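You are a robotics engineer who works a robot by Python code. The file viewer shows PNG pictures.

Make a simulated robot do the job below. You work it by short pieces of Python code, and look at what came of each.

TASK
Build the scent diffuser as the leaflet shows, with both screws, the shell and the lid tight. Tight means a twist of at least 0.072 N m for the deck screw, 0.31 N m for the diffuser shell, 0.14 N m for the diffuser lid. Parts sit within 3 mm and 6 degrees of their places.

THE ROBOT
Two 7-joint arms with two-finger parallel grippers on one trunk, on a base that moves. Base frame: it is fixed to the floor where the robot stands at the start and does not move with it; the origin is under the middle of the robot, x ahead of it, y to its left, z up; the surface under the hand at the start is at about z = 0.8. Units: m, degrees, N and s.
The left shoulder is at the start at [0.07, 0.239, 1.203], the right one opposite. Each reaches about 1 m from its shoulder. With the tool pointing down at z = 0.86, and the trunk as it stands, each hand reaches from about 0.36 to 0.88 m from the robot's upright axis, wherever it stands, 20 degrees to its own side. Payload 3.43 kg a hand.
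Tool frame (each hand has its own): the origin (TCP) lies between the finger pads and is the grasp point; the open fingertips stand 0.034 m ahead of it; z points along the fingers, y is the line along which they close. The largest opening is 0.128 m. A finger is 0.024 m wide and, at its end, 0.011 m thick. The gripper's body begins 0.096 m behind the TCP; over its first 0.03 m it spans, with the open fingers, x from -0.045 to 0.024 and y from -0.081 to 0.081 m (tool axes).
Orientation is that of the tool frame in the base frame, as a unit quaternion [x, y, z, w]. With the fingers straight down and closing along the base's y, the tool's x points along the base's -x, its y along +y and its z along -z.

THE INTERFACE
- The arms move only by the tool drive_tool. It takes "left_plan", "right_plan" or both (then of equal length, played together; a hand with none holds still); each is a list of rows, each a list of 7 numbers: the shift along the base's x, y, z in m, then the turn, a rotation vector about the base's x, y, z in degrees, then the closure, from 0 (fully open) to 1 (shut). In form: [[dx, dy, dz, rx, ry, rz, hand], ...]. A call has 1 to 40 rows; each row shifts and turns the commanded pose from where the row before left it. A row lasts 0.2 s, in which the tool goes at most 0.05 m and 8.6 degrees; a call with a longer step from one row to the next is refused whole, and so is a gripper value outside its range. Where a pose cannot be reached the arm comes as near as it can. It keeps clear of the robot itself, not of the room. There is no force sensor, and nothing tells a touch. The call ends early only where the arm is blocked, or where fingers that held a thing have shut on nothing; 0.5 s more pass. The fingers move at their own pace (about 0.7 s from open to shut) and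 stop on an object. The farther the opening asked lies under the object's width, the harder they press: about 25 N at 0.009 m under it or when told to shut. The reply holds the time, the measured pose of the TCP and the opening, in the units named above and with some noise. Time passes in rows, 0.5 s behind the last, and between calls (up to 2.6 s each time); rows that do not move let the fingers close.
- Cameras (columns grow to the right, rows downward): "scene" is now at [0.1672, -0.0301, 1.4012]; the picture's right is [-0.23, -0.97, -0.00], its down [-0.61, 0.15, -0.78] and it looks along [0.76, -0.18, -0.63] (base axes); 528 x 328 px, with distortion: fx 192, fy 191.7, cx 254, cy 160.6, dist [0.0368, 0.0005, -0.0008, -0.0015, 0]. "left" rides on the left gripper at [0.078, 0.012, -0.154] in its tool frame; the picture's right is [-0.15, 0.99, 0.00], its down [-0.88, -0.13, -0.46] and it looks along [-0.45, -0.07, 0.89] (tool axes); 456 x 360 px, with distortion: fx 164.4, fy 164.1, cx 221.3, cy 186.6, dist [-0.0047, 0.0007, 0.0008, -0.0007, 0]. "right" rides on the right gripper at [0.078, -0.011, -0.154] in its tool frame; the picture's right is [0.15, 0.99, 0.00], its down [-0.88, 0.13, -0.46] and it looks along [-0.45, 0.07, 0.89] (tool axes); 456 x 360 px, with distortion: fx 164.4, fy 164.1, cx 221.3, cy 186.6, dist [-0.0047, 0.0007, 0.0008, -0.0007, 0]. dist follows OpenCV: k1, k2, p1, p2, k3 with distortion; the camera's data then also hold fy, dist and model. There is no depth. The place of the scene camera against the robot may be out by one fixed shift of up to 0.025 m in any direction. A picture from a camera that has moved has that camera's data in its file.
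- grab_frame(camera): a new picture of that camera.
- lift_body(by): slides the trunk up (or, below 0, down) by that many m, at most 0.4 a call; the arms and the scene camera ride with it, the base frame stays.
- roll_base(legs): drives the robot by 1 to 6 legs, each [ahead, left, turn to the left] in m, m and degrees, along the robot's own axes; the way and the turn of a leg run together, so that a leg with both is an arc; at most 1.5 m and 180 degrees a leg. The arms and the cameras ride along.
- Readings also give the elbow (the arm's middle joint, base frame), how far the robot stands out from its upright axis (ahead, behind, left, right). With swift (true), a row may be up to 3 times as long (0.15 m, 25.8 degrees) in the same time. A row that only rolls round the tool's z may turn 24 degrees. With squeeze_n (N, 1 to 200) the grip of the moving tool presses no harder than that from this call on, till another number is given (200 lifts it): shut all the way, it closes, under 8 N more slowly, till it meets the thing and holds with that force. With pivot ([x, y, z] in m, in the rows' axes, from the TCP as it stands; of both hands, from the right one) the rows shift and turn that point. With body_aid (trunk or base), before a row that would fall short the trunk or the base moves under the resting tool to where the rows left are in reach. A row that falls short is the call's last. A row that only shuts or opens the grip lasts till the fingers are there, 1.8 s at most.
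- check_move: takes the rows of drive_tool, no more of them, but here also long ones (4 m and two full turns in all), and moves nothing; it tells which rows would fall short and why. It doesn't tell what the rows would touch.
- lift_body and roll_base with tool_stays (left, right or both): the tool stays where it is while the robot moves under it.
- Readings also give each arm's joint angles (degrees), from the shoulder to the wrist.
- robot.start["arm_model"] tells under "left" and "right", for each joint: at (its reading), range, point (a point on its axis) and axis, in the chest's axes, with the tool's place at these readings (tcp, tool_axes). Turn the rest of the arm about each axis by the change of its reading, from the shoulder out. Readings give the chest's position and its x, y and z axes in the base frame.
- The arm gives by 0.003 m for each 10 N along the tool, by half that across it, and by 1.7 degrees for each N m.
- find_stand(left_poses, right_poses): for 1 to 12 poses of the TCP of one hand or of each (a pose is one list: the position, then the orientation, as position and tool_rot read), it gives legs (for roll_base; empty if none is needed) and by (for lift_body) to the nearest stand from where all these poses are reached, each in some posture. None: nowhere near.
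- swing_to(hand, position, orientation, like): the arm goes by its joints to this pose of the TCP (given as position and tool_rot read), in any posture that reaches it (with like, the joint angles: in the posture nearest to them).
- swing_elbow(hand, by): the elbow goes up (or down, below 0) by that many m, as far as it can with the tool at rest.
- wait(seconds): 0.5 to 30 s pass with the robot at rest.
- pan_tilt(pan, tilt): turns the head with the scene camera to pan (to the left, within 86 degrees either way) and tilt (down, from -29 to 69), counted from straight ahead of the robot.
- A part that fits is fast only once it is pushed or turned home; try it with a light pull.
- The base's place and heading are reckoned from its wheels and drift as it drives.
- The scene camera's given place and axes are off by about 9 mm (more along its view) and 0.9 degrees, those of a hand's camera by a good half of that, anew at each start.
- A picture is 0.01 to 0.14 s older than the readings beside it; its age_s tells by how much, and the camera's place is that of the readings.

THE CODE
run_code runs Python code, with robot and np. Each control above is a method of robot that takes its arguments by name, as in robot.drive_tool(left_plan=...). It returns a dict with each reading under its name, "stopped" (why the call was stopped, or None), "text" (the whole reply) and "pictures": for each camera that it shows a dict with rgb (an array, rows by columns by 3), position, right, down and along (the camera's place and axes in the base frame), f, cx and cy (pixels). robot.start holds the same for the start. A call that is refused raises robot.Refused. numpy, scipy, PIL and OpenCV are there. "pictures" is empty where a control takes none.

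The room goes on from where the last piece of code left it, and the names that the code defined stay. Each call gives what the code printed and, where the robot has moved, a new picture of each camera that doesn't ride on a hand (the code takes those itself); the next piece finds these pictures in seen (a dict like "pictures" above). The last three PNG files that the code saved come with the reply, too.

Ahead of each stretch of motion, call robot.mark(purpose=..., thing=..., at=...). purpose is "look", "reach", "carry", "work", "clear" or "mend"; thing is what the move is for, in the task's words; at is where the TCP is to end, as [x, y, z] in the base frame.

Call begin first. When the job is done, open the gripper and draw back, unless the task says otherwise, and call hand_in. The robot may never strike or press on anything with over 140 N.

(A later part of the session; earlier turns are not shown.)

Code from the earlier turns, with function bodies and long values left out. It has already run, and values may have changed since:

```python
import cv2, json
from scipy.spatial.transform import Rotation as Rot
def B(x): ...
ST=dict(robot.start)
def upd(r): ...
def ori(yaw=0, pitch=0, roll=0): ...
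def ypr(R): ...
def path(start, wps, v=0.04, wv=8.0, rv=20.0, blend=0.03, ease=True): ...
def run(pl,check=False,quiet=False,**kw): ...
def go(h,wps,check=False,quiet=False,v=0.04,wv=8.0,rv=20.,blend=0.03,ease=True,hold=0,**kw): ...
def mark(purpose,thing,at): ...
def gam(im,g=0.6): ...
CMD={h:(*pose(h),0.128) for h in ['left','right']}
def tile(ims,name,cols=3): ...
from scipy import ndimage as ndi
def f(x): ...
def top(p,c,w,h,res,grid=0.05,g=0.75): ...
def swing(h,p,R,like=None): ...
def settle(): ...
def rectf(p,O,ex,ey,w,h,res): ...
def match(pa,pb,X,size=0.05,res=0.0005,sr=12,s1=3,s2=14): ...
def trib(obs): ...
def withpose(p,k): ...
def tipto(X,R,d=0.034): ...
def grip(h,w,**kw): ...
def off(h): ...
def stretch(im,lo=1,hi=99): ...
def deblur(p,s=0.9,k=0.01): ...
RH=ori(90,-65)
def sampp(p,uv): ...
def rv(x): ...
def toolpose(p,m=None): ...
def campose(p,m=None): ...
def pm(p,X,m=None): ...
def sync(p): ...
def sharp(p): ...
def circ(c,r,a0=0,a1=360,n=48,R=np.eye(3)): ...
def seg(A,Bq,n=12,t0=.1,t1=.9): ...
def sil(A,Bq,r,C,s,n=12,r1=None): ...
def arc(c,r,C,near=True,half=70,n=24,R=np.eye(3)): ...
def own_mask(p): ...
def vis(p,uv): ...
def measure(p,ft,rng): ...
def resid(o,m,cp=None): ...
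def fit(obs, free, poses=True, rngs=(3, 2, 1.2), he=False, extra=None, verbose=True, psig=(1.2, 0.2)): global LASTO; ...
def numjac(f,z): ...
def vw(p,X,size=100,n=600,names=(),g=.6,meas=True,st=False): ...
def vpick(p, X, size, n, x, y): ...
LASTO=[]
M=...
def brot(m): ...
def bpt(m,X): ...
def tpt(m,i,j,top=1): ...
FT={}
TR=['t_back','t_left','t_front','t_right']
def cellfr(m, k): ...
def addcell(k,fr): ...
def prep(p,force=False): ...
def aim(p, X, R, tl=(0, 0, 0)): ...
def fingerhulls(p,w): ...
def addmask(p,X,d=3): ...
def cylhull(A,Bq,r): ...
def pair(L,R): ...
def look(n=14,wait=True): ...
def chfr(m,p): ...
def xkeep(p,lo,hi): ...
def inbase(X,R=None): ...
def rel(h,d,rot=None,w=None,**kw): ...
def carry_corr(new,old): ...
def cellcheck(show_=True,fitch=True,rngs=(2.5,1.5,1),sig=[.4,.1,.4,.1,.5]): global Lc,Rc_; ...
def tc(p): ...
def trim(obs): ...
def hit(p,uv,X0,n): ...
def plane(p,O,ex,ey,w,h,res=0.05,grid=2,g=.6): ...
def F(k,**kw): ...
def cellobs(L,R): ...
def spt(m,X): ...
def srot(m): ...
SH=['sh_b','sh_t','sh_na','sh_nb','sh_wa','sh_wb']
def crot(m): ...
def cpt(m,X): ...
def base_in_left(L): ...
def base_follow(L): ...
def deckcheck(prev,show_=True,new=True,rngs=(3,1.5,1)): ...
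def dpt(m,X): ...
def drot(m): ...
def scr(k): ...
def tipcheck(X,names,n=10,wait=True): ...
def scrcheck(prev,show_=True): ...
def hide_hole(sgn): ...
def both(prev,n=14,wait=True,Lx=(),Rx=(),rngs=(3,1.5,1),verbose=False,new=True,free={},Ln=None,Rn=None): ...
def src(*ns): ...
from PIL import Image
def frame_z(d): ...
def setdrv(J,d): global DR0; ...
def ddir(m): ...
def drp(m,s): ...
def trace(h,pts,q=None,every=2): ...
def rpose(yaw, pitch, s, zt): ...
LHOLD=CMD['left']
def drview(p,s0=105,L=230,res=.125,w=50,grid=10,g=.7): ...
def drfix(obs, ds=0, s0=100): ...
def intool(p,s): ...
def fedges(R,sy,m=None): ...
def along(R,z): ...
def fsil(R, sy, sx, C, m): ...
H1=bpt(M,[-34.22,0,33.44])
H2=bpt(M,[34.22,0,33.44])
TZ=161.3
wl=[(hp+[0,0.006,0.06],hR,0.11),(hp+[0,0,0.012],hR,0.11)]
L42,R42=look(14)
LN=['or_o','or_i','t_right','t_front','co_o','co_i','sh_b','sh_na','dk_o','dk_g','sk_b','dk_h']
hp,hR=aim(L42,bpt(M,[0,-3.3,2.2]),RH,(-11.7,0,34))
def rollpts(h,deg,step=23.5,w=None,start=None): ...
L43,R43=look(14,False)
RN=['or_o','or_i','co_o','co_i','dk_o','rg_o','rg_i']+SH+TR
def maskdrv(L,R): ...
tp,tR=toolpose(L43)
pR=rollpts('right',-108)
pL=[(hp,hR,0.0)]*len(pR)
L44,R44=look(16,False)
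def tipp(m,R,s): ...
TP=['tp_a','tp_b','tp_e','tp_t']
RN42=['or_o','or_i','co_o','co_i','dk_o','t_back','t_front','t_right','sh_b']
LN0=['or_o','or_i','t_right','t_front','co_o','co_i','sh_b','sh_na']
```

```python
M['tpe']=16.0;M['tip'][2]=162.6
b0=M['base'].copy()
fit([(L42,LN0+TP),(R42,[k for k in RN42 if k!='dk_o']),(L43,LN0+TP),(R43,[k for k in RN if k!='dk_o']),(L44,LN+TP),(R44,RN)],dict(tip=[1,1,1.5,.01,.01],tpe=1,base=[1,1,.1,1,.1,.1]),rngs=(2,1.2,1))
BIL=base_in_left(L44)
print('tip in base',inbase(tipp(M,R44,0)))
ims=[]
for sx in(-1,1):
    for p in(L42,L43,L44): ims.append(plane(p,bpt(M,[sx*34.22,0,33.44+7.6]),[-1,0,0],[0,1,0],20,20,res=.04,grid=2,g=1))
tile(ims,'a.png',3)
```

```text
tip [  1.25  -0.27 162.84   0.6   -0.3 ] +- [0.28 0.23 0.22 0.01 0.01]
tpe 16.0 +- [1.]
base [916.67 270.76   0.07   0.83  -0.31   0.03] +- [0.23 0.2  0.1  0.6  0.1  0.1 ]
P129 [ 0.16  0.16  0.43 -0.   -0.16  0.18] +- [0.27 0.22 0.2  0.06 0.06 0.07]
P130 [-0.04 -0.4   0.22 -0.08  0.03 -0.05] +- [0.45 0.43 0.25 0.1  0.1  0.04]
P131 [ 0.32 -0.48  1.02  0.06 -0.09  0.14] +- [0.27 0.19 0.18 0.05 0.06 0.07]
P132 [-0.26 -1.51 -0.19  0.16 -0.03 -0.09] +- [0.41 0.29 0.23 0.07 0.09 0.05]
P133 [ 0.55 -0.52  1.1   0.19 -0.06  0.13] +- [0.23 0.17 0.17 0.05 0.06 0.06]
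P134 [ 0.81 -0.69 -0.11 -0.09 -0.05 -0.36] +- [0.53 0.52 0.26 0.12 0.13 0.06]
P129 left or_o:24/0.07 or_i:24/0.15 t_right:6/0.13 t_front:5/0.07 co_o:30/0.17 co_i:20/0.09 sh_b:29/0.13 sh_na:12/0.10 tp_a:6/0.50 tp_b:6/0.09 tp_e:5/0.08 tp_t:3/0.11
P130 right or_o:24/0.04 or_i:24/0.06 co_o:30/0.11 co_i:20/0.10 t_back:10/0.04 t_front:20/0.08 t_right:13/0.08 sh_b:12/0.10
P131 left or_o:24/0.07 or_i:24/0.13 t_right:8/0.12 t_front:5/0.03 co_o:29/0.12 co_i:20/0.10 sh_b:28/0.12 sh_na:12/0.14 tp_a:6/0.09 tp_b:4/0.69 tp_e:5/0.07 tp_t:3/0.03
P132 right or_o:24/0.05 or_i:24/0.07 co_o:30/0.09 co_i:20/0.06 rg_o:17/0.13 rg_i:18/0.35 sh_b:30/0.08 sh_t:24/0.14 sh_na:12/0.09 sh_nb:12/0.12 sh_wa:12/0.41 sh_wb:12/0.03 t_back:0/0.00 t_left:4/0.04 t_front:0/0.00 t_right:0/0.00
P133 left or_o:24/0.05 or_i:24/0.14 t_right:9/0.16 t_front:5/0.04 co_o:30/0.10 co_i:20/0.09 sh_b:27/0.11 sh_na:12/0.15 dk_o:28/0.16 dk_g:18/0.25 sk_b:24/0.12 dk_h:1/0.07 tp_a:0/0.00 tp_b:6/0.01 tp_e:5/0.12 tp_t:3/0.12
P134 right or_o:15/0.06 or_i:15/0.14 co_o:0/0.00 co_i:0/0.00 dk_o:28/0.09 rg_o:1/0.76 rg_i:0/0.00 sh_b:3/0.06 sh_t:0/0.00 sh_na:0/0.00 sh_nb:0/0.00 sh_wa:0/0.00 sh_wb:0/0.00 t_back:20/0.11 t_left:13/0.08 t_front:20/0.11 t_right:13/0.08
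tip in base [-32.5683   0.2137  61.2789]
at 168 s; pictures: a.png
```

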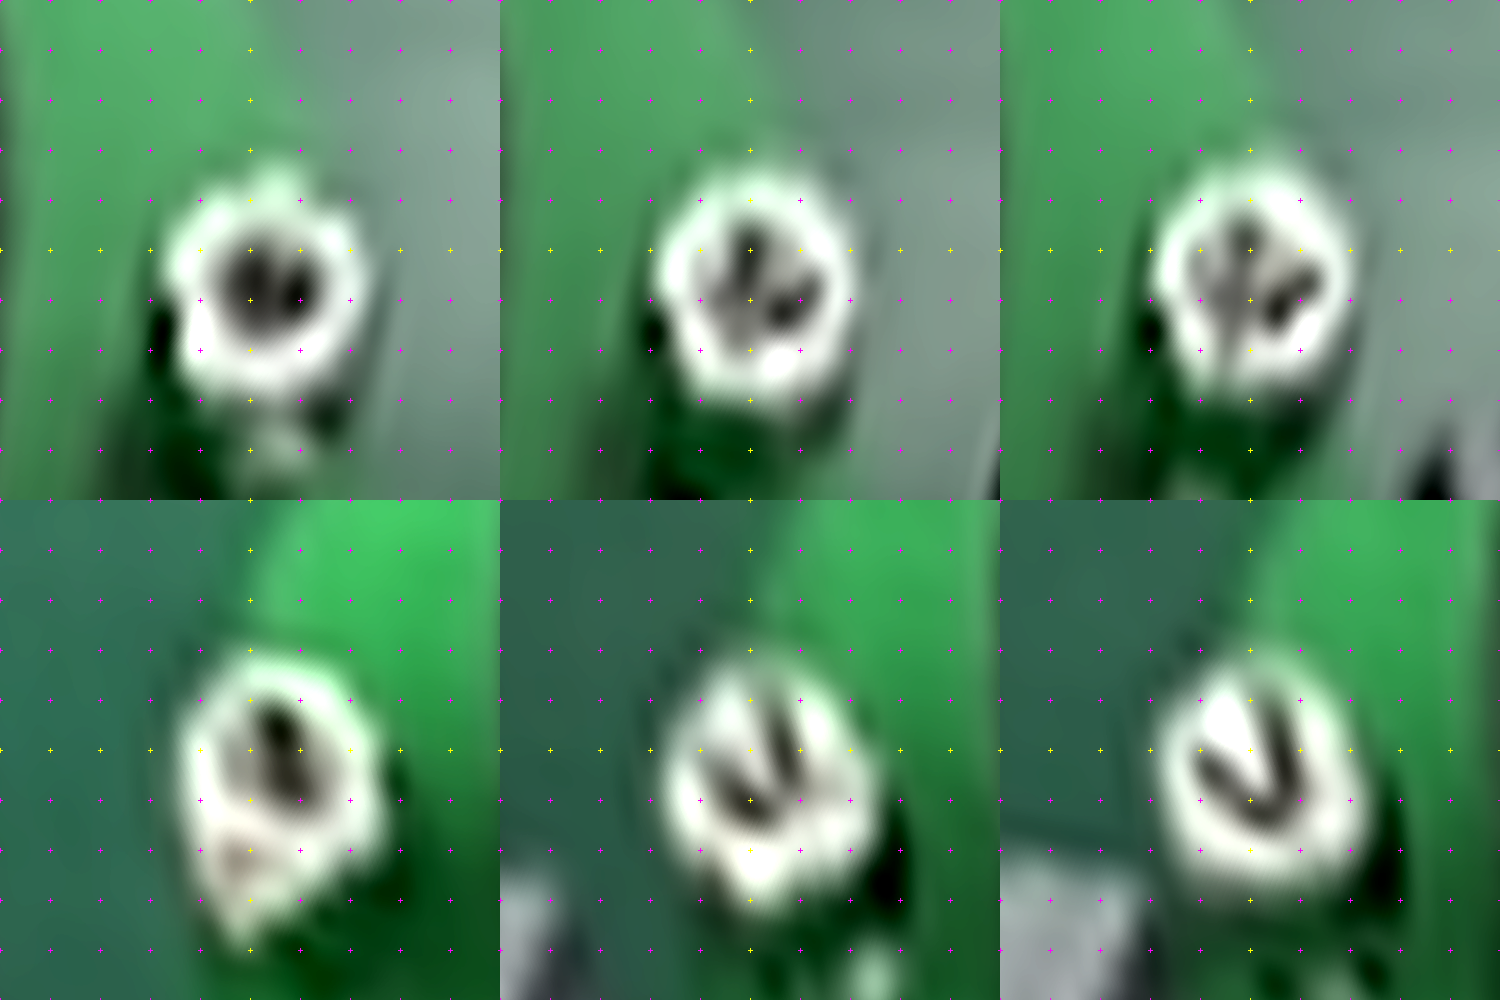

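```python
FT['tp_e']['f']=lambda m,C,p:arc(tipp(m,p['R'],m['tpe']),2.9,C,True,40,5)
for s,k in((1,'a'),(-1,'b')): FT['tp_'+k]['f']=lambda m,C,p,s=s:sil(tipp(m,p['R'],7),tipp(m,p['R'],13),3.0,C,s,6)
def drcheck(prev,sx,wait=False,tp_=TP,n=14,zc=40,name='a.png',extra_ims=()):
    L,R=look(n,wait);carry_corr((L,R),prev);pair(L,R);maskdrv(L,R)
    base_follow(L)
    def tie(m):
        tp,tR=toolpose(L,m);return np.r_[(tR.T@(bpt(m,[0,0,30])-tp)-BIL[0])/.15,Rot.from_matrix(tR@BIL[1]@brot(m).T).as_rotvec(degrees=True)/[.3,.1,.1]]
    fit([(L,LN),(R,RN)],dict(base=[2,2,.5,1,.3,.3]),rngs=(3,1.5),verbose=False,extra=tie)
    e0=inbase(tipp(M,R,0))-[sx*34.22,0,33.44]
    fit([(L,LN+tp_),(R,RN)],dict(base=[2,2,.5,1,.3,.3]),rngs=(2,1.2,1),verbose=False,extra=tie)
    e=inbase(tipp(M,R,0))-[sx*34.22,0,33.44]
    print('base',M['base'].round(2),'tip(no tip feat)',e0.round(2),'tip',e.round(2),'tc',tc(R),tc(L),'tilt',toolpose(R)[1][:2,2].round(4),[(o['n'],o['ok'].sum(),np.round(np.median(resid(o,M)),2)) for o in LASTO if o['n'] in TP and o['ok'].any()])
    X=bpt(M,[sx*34.22,0,zc]);ticks=bpt(M,[[sx*(34.22+dx),0,33.44+z] for z in range(0,9,2) for dx in(-6,6)])
    tile([vw(L,X,40,700,TP+[ticks],g=.8),vw(R,X,60,700,[tipp(M,R,0)],g=.8)]+list(extra_ims),name,2+len(extra_ims))
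    return (L,R),e
def tipaim(R,X,Rt=None): return aim(R,X,toolpose(R)[1] if Rt is None else Rt,M['tip'][:3])
cp,cR=tipaim(R44,bpt(M,[-34.22,0.2,33.44+10]),ori(265))
print(cp,ypr(cR),CMD['right'][0])
mark('reach','deck screw',cp)
go('right',[(cp,cR)],v=0.008)
P45,e=drcheck((L44,R44),-1,True)
```

```text
[0.8806 0.2705 1.0064] [-94.5837  -0.0837  -0.0605] [0.882  0.2709 1.0243]
right t 169.3 p [0.8811 0.2701 1.0054] ypr [-94.71   0.27  -0.24] w 0.0317 | meas-cmd mm [ 0.4 -0.4 -1. ] deg [-0.34  0.21 -0.13] q [86.5, 12.9, -80.0, 111.3, 90.2, -100.0, -167.4]
base [916.75 270.68   0.06   0.76  -0.36   0.05] tip(no tip feat) [-1.04  0.44 10.33] tip [-1.38  0.49 10.16] tc [ 1.3 -0.1 -0.5] [ 1.6  0.1 -0.1] tilt [-0.004  -0.0044] [('tp_a', np.int64(6), np.float64(-0.2)), ('tp_b', np.int64(6), np.float64(0.09)), ('tp_e', np.int64(5), np.float64(-0.07)), ('tp_t', np.int64(3), np.float64(0.1))]
at 170 s; pictures: scene, a.png
```

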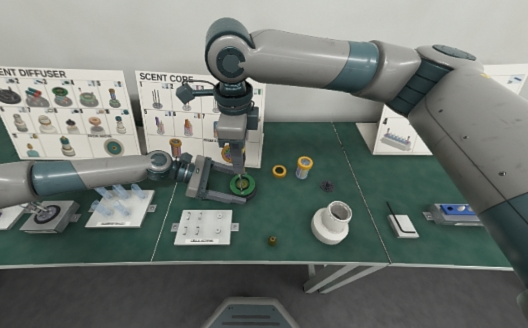

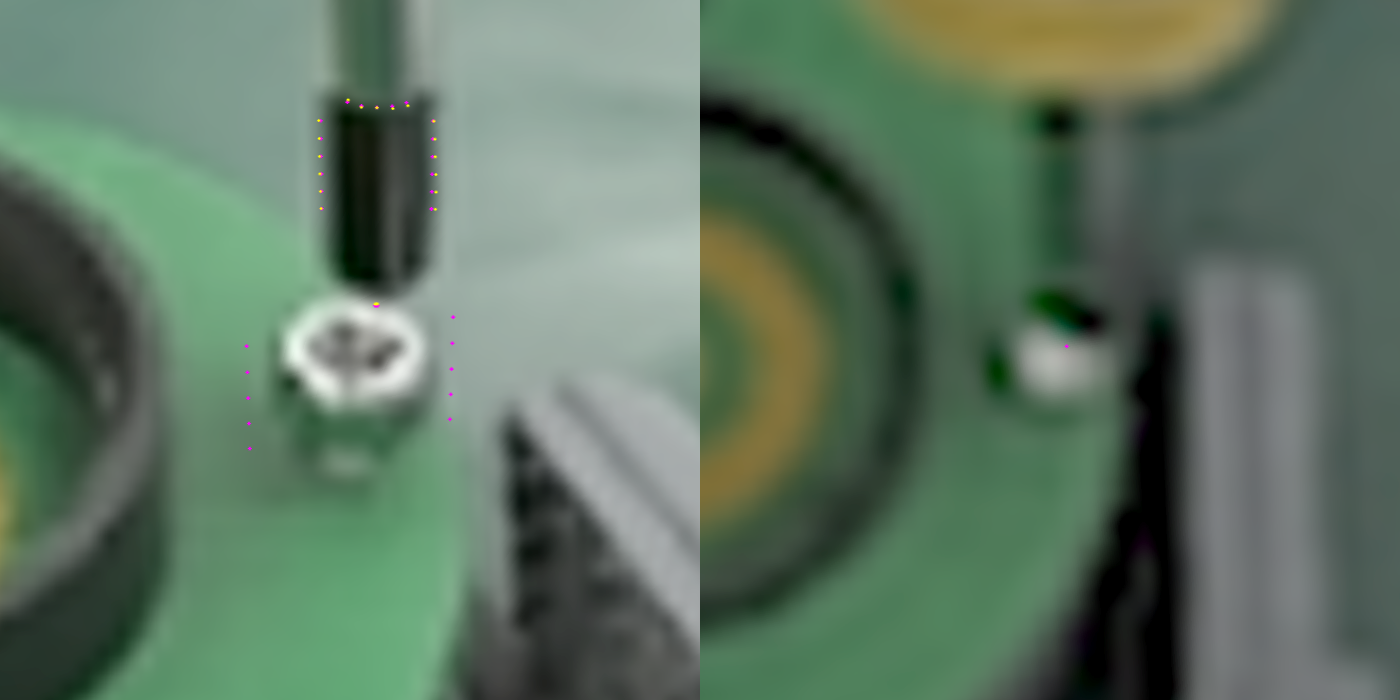

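```python
rel('right',[0.8,-0.1,-3.0],v=0.002)
P46,e=drcheck(P45,-1,False,TP[:3])
```

```text
right t 170.7 p [0.8833 0.2711 1.0021] ypr [-94.71   0.22  -0.35] w 0.0317 | meas-cmd mm [ 1.8  0.6 -1.3] deg [-0.28  0.31 -0.13] q [86.2, 12.9, -80.2, 111.2, 89.8, -99.8, -167.7]
base [916.84 270.71   0.1    0.74  -0.36   0.05] tip(no tip feat) [0.21 0.44 7.35] tip [-0.3   0.5   7.23] tc [ 1.7  0.2 -0.4] [ 1.7  0.1 -0.1] tilt [-0.004  -0.0055] [('tp_a', np.int64(6), np.float64(-0.27)), ('tp_b', np.int64(6), np.float64(0.04)), ('tp_e', np.int64(5), np.float64(0.01))]
at 171 s; pictures: scene, a.png
```

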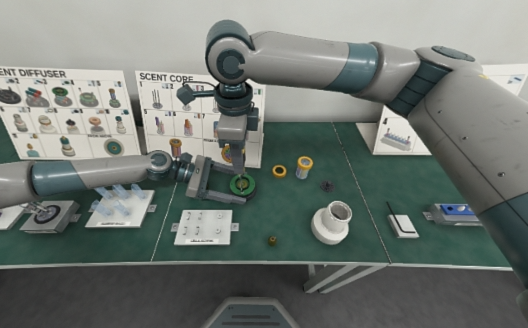

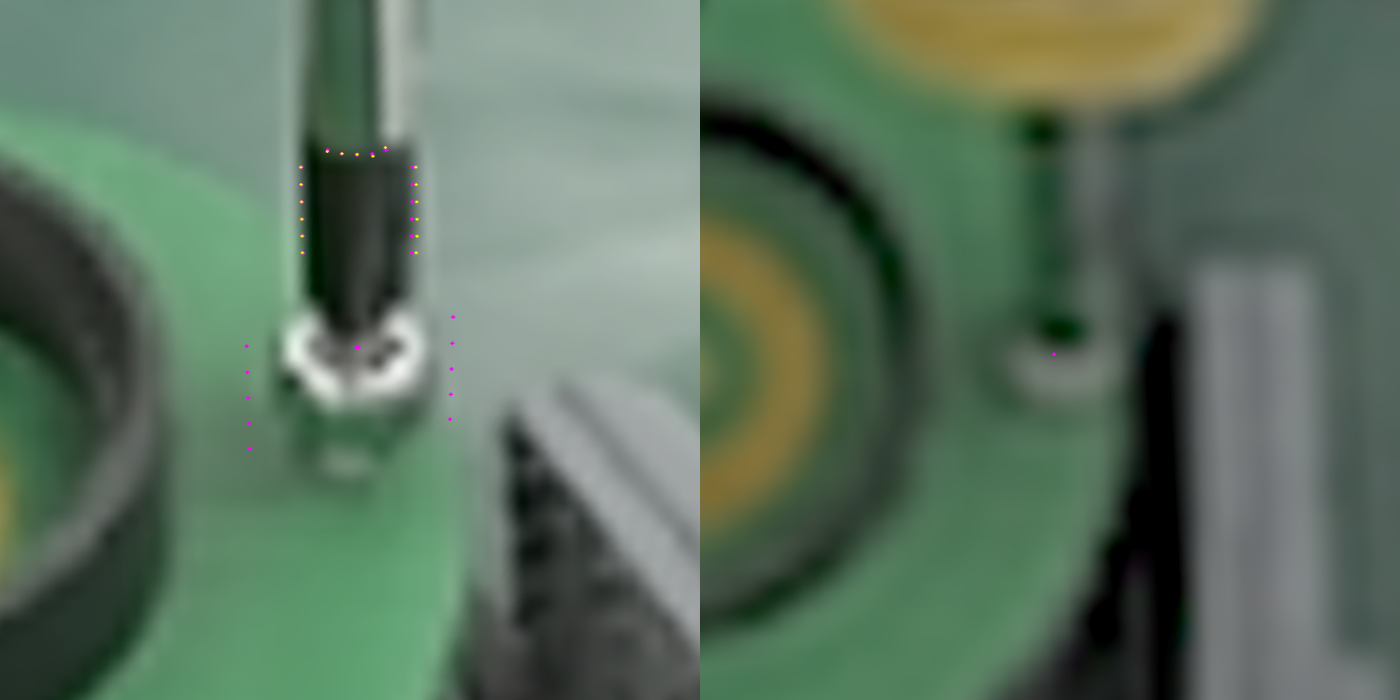

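```python
mark('work','deck screw',CMD['right'][0]-[0,0,0.005])
rel('right',[0,0,-5.0],v=0.003)
P47,e=drcheck(P46,-1,False,TP[:3])
```

```text
right t 171.7 p [0.8822 0.2714 0.9985] ypr [-94.82   0.62  -0.02] w 0.0317 | meas-cmd mm [0.8 1.  0.1] deg [-0.7   0.02 -0.24] q [86.0, 12.6, -80.6, 111.1, 89.4, -99.9, -167.4]
base [916.7  270.8    0.1    0.75  -0.34  -0.01] tip(no tip feat) [0.27 0.16 3.72] tip [-0.27  0.23  3.62] tc [0.8 1.  1. ] [ 1.5  0.2 -0.1] tilt [ 0.0005 -0.0117] [('tp_a', np.int64(6), np.float64(-0.2)), ('tp_b', np.int64(6), np.float64(0.0)), ('tp_e', np.int64(5), np.float64(0.02))]
at 172 s; pictures: scene, a.png
```

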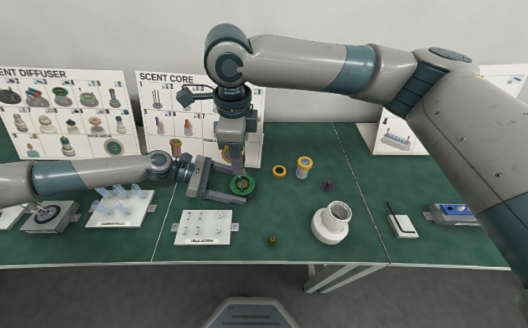

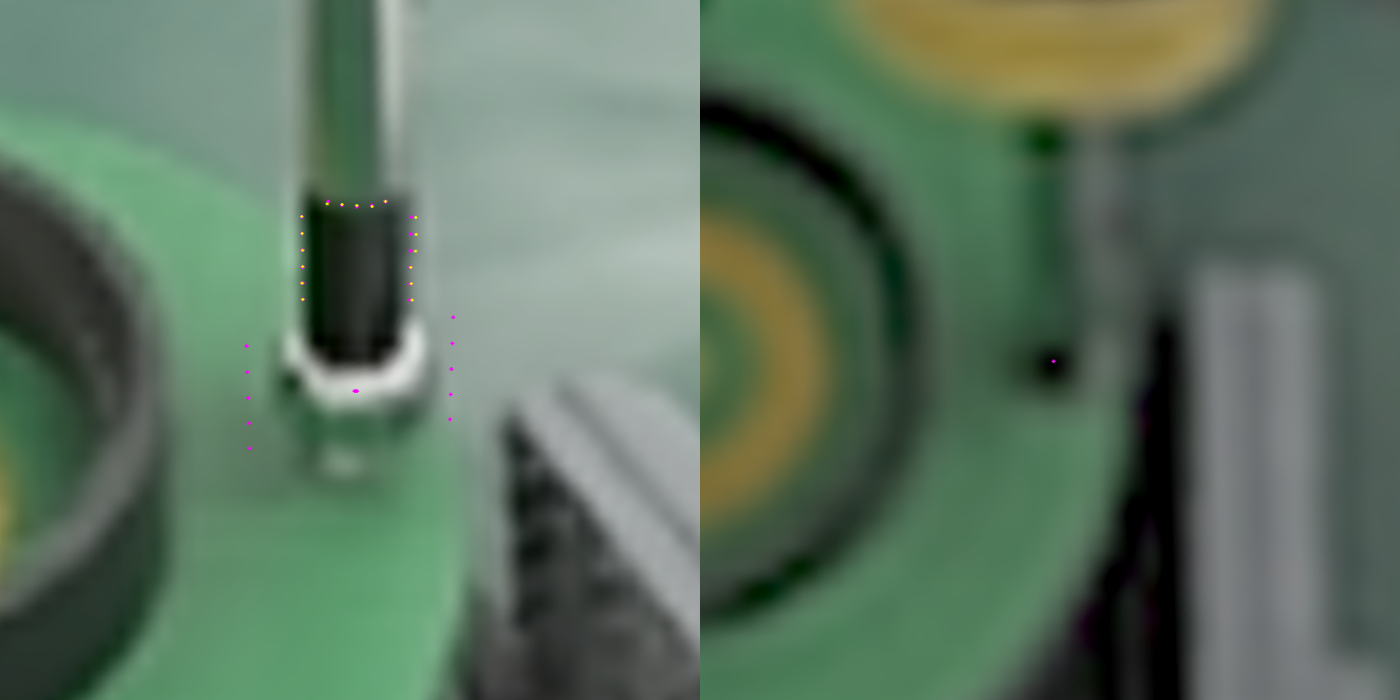

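```python
def stroke(dz,deg,dxy=(0,0),step=23.5,**kw):
    p,R,w=CMD['right'];pts=[]
    if dz: 
        pts=[(p+np.r_[dxy,dz]/1000,R@rv([0,0,6]),w)];deg-=6
    pts+=rollpts('right',deg,step,start=pts[-1] if pts else None)
    return run({'right':pts},**kw)
stroke(-2.0,168)
P48,e=drcheck(P47,-1,False,TP[:3])
```

```text
right t 173.8 p [0.8818 0.2718 0.9987] ypr [97.59  0.37  0.18] w 0.0317 | meas-cmd mm [0.3 1.4 2.3] deg [0.25 0.18 0.17] q [86.2, 13.2, -80.3, 111.5, 89.7, -99.1, 0.0]
base [916.44 270.89  -0.09   0.87  -0.36  -0.05] tip(no tip feat) [-0.68 -0.18  2.72] tip [-0.49 -0.23  2.86] tc [0.7 0.1 2. ] [ 1.1  0.3 -0.3] tilt [-0.0057  0.0064] [('tp_a', np.int64(6), np.float64(0.27)), ('tp_b', np.int64(6), np.float64(-0.08)), ('tp_e', np.int64(4), np.float64(0.02))]
at 174 s; pictures: scene, a.png
```

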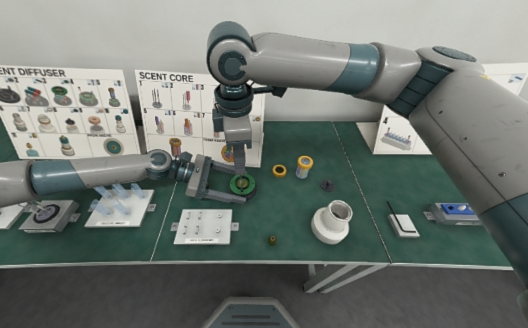

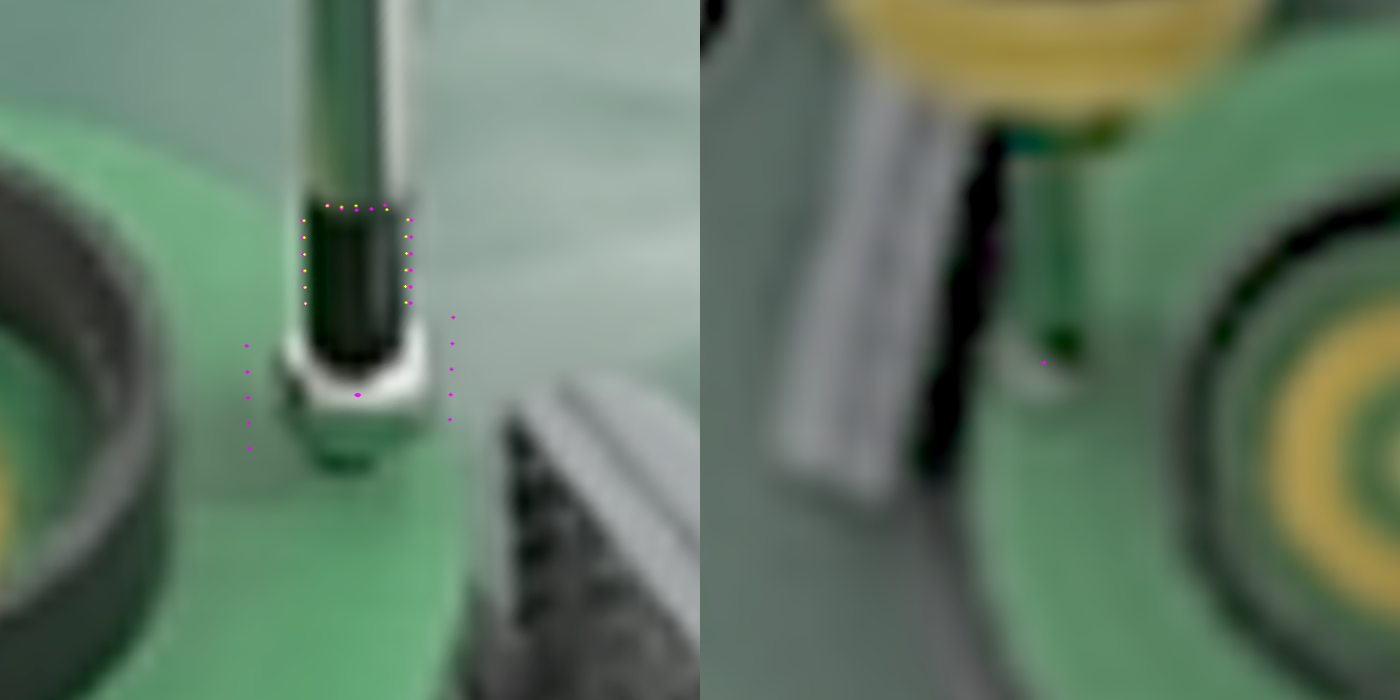

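```python
def tipz(L,sx,zg):
    # height of the bit's dark/bright boundary over the deck, taking the bit to be on the screw's axis
    X0=np.array([sx*34.22,0.2,33.44]);C=inbase(campose(L)[0]);u=(C-X0)[:2];u/=np.linalg.norm(u);v=np.array([-u[1],u[0]])
    zs=np.arange(zg+16-4,zg+16+4,.05);pr=0
    for t in np.radians(np.linspace(-40,40,9)):
        o=2.9*(u*np.cos(t)+v*np.sin(t));pr=pr+sampp(L,pm(L,bpt(M,X0+np.c_[0*zs+o[0],0*zs+o[1],zs]))).sum(1)
    g=np.gradient(pr);k=np.argmax(ndi.gaussian_filter1d(g,10));w=np.clip(g,0,None)*(np.abs(zs-zs[k])<1.8);return (w*zs).sum()/w.sum()-16
print([round(tipz(P[0],-1,z),2) for P,z in((P45,10),(P46,7),(P47,3.6),(P48,3))])
stroke(0,166)
P49,e=drcheck(P48,-1,False,TP[:3]);print(tipz(P49[0],-1,3))
```

```text
[np.float64(10.85), np.float64(7.75), np.float64(4.01), np.float64(3.67)]
right t 175.9 p [0.8835 0.2705 0.9984] ypr [-68.26   0.21   0.28] w 0.0317 | meas-cmd mm [2. 0. 2.] deg [-0.18 -0.39  0.32] q [86.4, 13.0, -80.0, 111.7, 89.6, -99.9, 166.4]
base [916.45 270.74  -0.09   0.84  -0.41   0.  ] tip(no tip feat) [0.22 0.42 2.64] tip [0.06 0.35 3.26] tc [ 0.5 -0.5  2.4] [ 1.2  0.2 -0.3] tilt [ 0.0063 -0.0009] [('tp_a', np.int64(6), np.float64(0.2)), ('tp_b', np.int64(6), np.float64(-0.46)), ('tp_e', np.int64(4), np.float64(0.14))]
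3.27378153745509
at 176 s; pictures: scene, a.png
```

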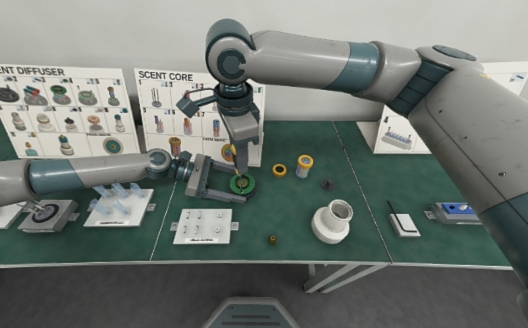

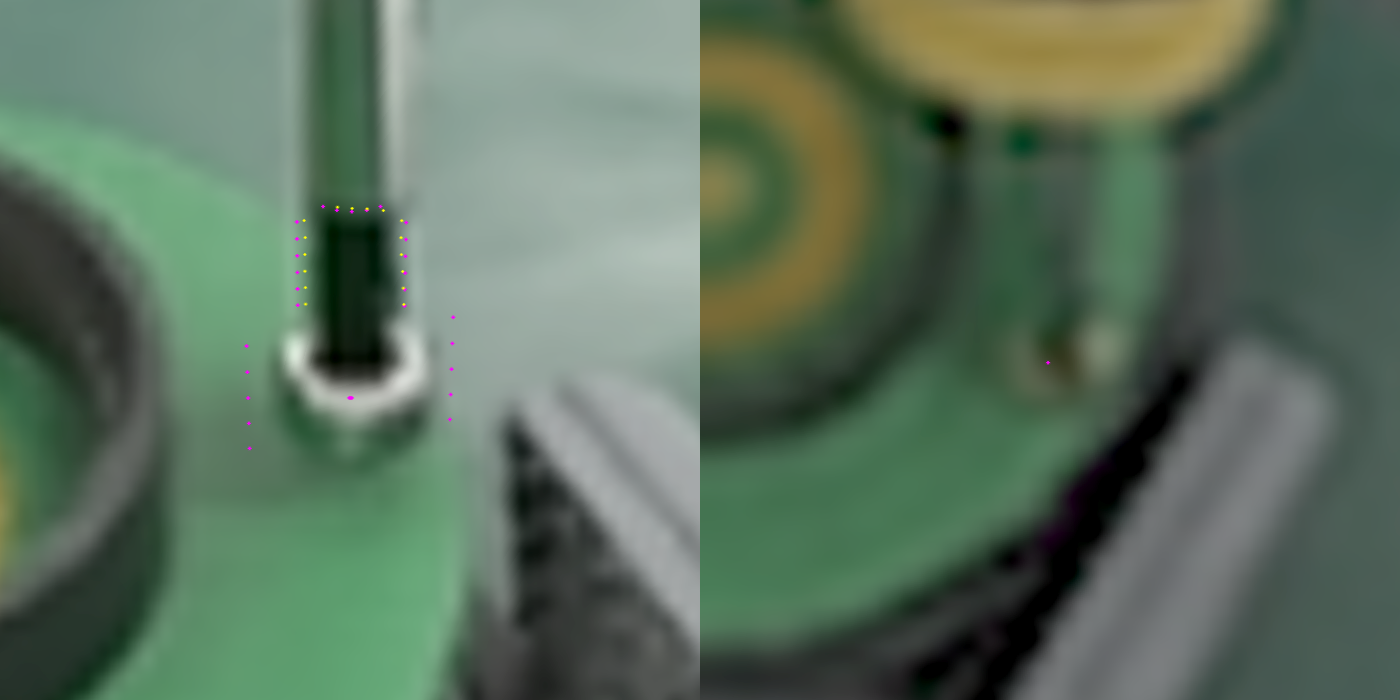

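```python
def unwind_pts(lift=8.5,deg=274,dxy=(0,0)):
    p,R,w=CMD['right']
    pts=[(p+[0,0,lift*0.85/1000],R,w),(p+np.r_[dxy,lift]/1000,R@rv([0,0,-6]),w)]
    return pts+rollpts('right',-(deg-6),23.9,start=pts[-1])
Z1=CMD['right'][0].copy()
run({'right':unwind_pts()})
P50,e=drcheck(P49,-1,False,TP);print(tipz(P50[0],-1,9))
```

```text
right t 179.2 p [0.8825 0.2697 1.0042] ypr [-154.63   -0.1    -0.13] w 0.0317 | meas-cmd mm [ 1.1 -0.7 -0.7] deg [ 0.07 -0.09 -0.05] q [86.8, 13.2, -80.8, 111.4, 90.0, -99.0, -107.8]
base [916.33 270.71  -0.11   0.92  -0.46  -0.05] tip(no tip feat) [ 1.88 -0.19  8.66] tip [ 1.95 -0.25  8.83] tc [ 1.5 -1.3 -0.6] [ 1.   0.2 -0.3] tilt [0.0003 0.0021] [('tp_a', np.int64(6), np.float64(0.23)), ('tp_b', np.int64(6), np.float64(-0.62)), ('tp_e', np.int64(4), np.float64(0.08)), ('tp_t', np.int64(3), np.float64(0.0))]
12.179084325643696
at 179 s; pictures: scene, a.png
```

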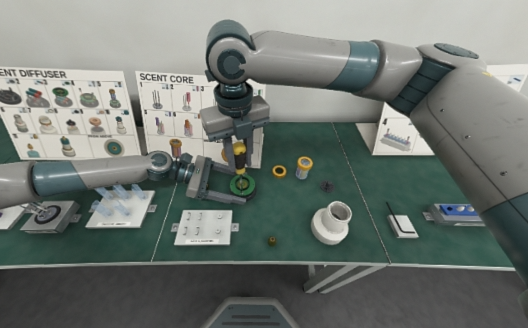

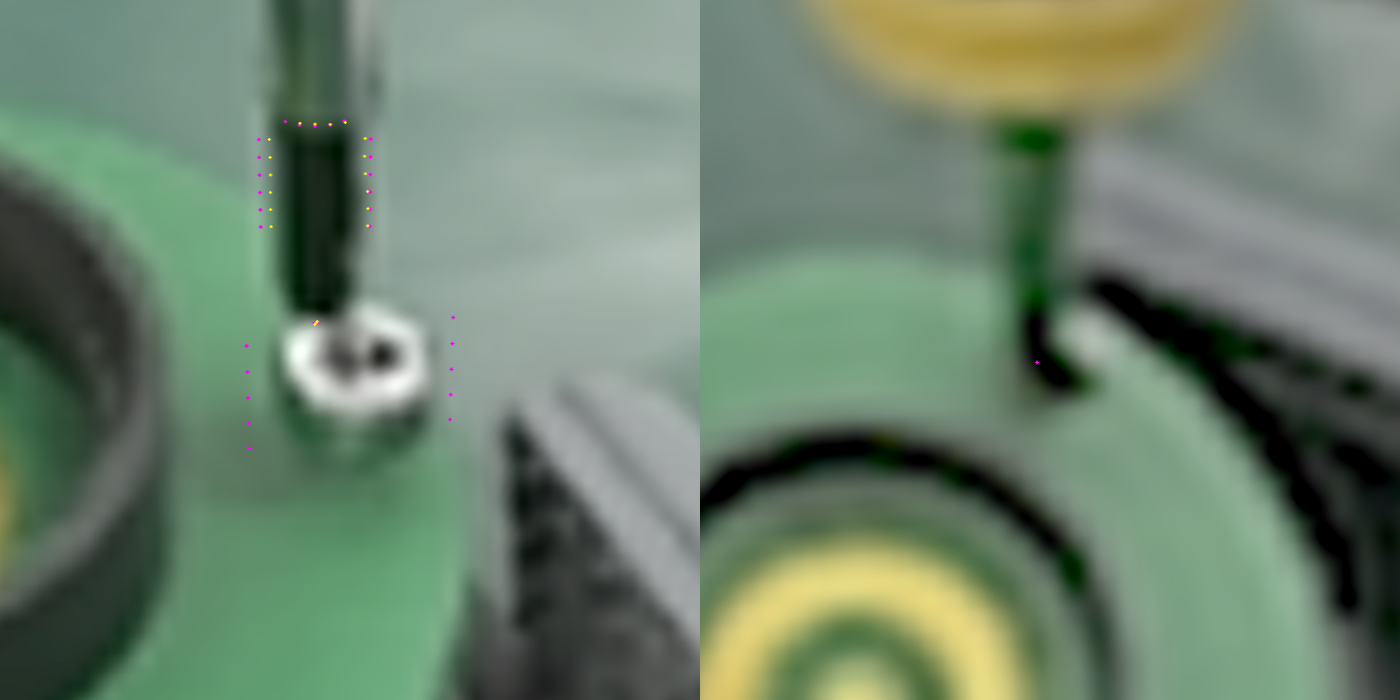

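```python
rel('right',[-1.8,0.3,-1.6],v=0.002)
P51,e=drcheck(P50,-1,False,TP[:3])
```

```text
right t 180.0 p [0.8807 0.2719 1.0036] ypr [-154.63   -0.1    -0.13] w 0.0317 | meas-cmd mm [1.1 1.1 0.3] deg [ 0.07 -0.09 -0.05] q [86.7, 13.1, -80.9, 111.8, 89.9, -98.9, -107.3]
base [916.2  270.72  -0.23   0.96  -0.45  -0.07] tip(no tip feat) [-0.17  1.1   8.07] tip [0.04 1.03 8.35] tc [ 1.2 -0.4  0.4] [ 0.8  0.2 -0.4] tilt [0.0004 0.0025] [('tp_a', np.int64(6), np.float64(0.16)), ('tp_e', np.int64(4), np.float64(0.15))]
at 180 s; pictures: scene, a.png
```

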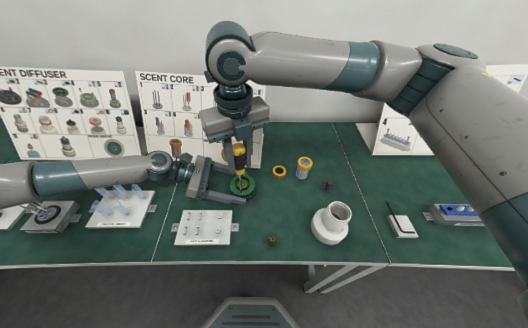

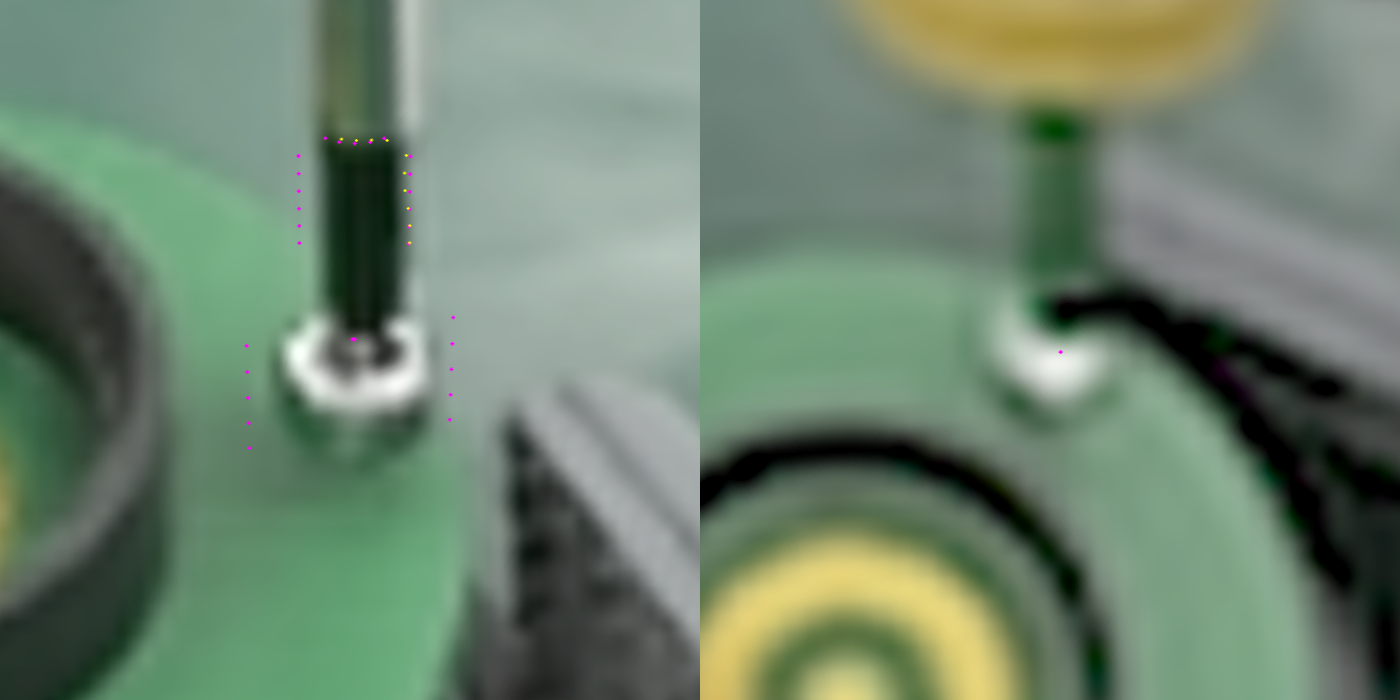

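```python
rel('right',[0.2,-0.3,-7.6],v=0.004)
P52,e=drcheck(P51,-1,False,TP[:3],name='b.png');z=tipz(P52[0],-1,3.5);print(z)
if z<3.7:
    stroke(0,274,step=23.9)
    P53,e=drcheck(P52,-1,False,TP[:3]);z=tipz(P53[0],-1,3);print(z)
```

```text
right t 181.1 p [0.8805 0.2712 0.9974] ypr [-154.63   -0.04    0.34] w 0.0317 | meas-cmd mm [0.7 0.7 1.7] deg [-0.38 -0.23 -0.05] q [86.3, 13.0, -81.3, 111.9, 89.2, -98.8, -107.1]
base [916.26 270.81  -0.18   0.92  -0.43  -0.08] tip(no tip feat) [-0.07 -0.05  2.32] tip [ 0.03 -0.1   2.5 ] tc [ 0.7 -0.5  2.2] [ 0.9  0.2 -0.4] tilt [ 0.0027 -0.0017] [('tp_a', np.int64(6), np.float64(0.06)), ('tp_b', np.int64(1), np.float64(-0.93)), ('tp_e', np.int64(4), np.float64(0.43))]
3.1345581288959714
right t 184.0 p [0.8821 0.2696 0.9974] ypr [-68.42   0.21   0.28] w 0.0317 | meas-cmd mm [ 2.2 -0.8  1.7] deg [-0.18 -0.39  0.16] q [88.2, 13.4, -83.6, 111.9, 90.1, -96.2, 166.4]
base [916.02 270.63  -0.1    0.83  -0.41  -0.06] tip(no tip feat) [0.17 0.64 2.05] tip [0.07 0.56 2.61] tc [ 1.6 -0.4  2.4] [ 0.7  0.1 -0.3] tilt [ 0.0066 -0.001 ] [('tp_a', np.int64(6), np.float64(0.2)), ('tp_b', np.int64(6), np.float64(-0.47)), ('tp_e', np.int64(3), np.float64(0.08))]
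2.35441716883982
at 184 s; pictures: scene, b.png, a.png
```

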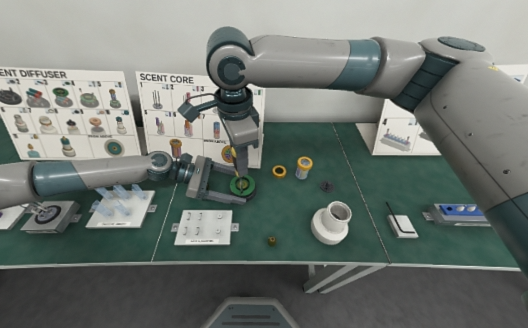

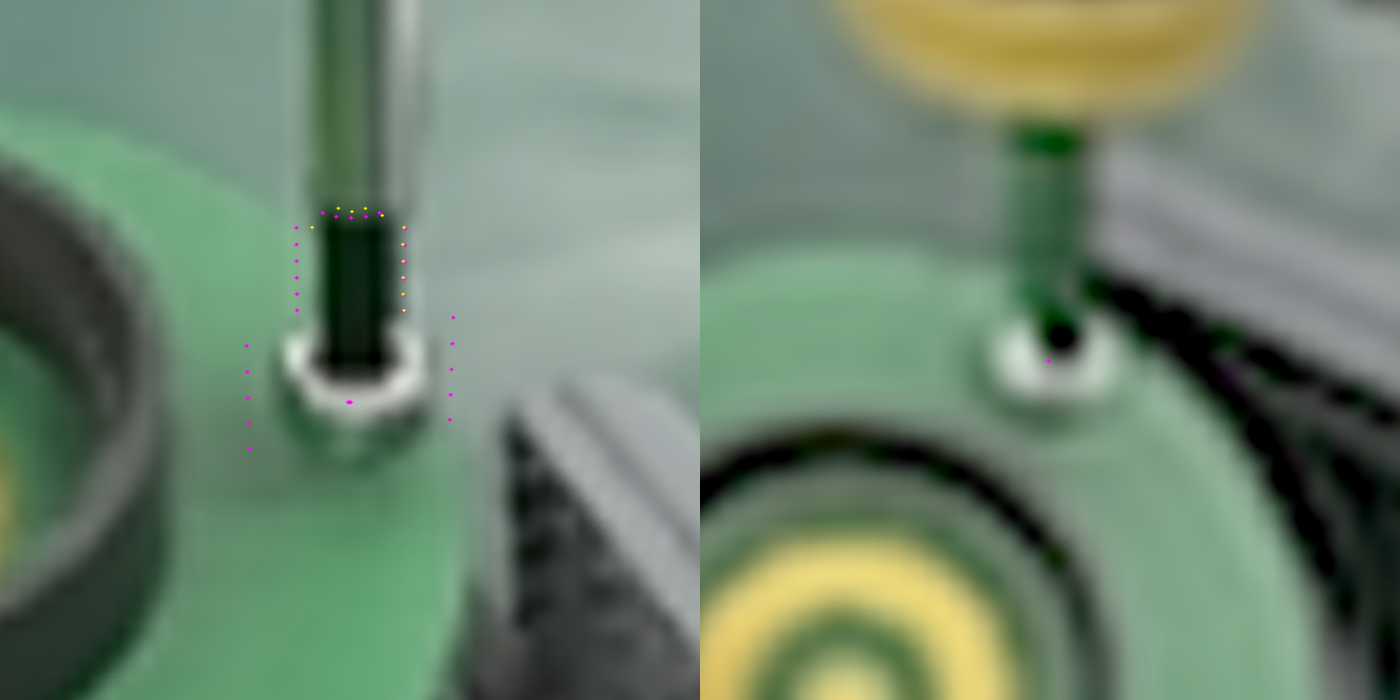

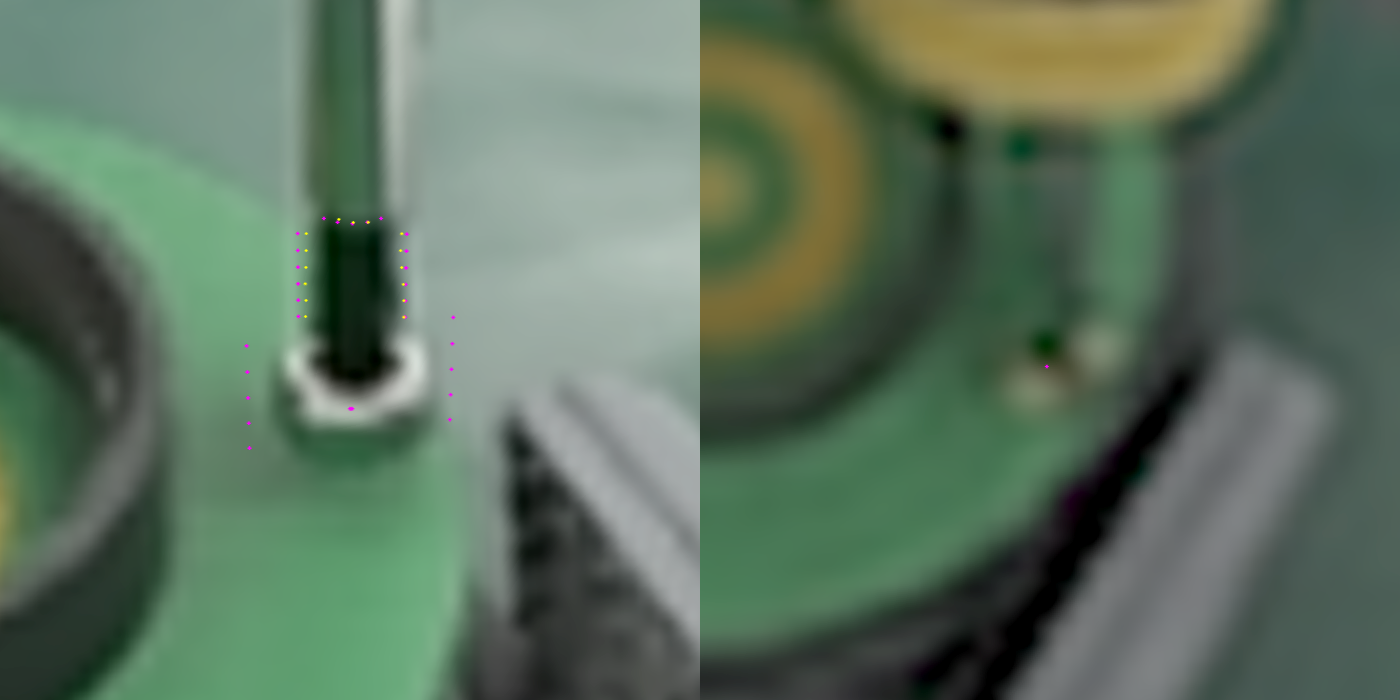

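```python
def down_pts(dz,dxy=(0,0)):
    p,R,w=CMD['right'];d=np.r_[dxy,0]/1000
    return [(p+d+[0,0,dz*k/1000],R,w) for k in(.2,.6,1.)]
def cycle(prev,sx,z,adv=0.6,deg=274,lift=8.5,**kw):
    run({'right':unwind_pts(lift)},quiet=True)
    P,e=drcheck(prev,sx,False,TP,name='b.png');d=-(e[:2]-[-0.1,0.2])
    assert np.abs(d).max()<2.5,d
    d=np.where(np.abs(d)>0.5,0.65*d,0)
    pts=down_pts(-lift-adv,d);pts+=rollpts('right',deg,23.9,start=pts[-1])
    run({'right':pts},**kw)
    P,e=drcheck(P,sx,False,TP[:3],zc=38);z2=tipz(P[0],sx,z-.3);print('corr',d.round(2),'depth',round(z2,2))
    return P,z2
P,z=cycle(P53,-1,z)
if 1.4<z<2.2: P,z=cycle(P,-1,z)
```

```text
base [916.26 270.7   -0.2    0.9   -0.46  -0.02] tip(no tip feat) [-1.02  0.17  7.41] tip [-0.85  0.1   7.71] tc [ 0.7 -0.8 -1.1] [ 0.9  0.2 -0.4] tilt [-0.0021  0.0009] [('tp_a', np.int64(6), np.float64(0.07)), ('tp_e', np.int64(4), np.float64(0.27)), ('tp_t', np.int64(3), np.float64(-0.06))]
right t 190.9 p [0.8814 0.2692 0.9968] ypr [-68.67   0.04   0.25] w 0.0317 | meas-cmd mm [ 1.1 -1.2  1.7] deg [-0.04 -0.3  -0.09] q [86.5, 13.2, -81.0, 111.7, 89.5, -98.8, 166.6]
base [916.08 270.73  -0.25   0.95  -0.41  -0.1 ] tip(no tip feat) [-0.15  0.85  1.71] tip [0.13 0.69 2.52] tc [ 1.4 -0.9  2.7] [ 0.7  0.2 -0.4] tilt [0.0054 0.0033] [('tp_a', np.int64(6), np.float64(0.13)), ('tp_b', np.int64(3), np.float64(-0.99)), ('tp_e', np.int64(4), np.float64(0.08))]
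corr [0.49 0.  ] depth 2.2
base [916.21 270.73  -0.14   0.9   -0.42  -0.05] tip(no tip feat) [0.37 0.97 6.71] tip [0.37 0.88 7.01] tc [ 0.5  0.  -1.1] [ 0.9  0.2 -0.4] tilt [0.0026 0.0007] [('tp_a', np.int64(6), np.float64(0.01)), ('tp_e', np.int64(4), np.float64(0.36))]
right t 197.9 p [0.8807 0.2703 0.9957] ypr [-68.83   0.04   0.25] w 0.0317 | meas-cmd mm [0.3 0.3 1.2] deg [-0.04 -0.3  -0.25] q [89.0, 13.5, -83.9, 112.0, 90.7, -95.8, 166.9]
base [916.35 270.61  -0.13   0.85  -0.44  -0.01] tip(no tip feat) [-0.01  0.8   0.71] tip [-0.21  0.71  1.48] tc [ 0.9 -0.2  2.5] [ 1.1  0.1 -0.3] tilt [0.0082 0.0014] [('tp_a', np.int64(6), np.float64(0.54)), ('tp_b', np.int64(6), np.float64(-0.23)), ('tp_e', np.int64(3), np.float64(0.09))]
corr [ 0.   -0.44] depth 1.37
at 198 s; pictures: scene, b.png, a.png
```

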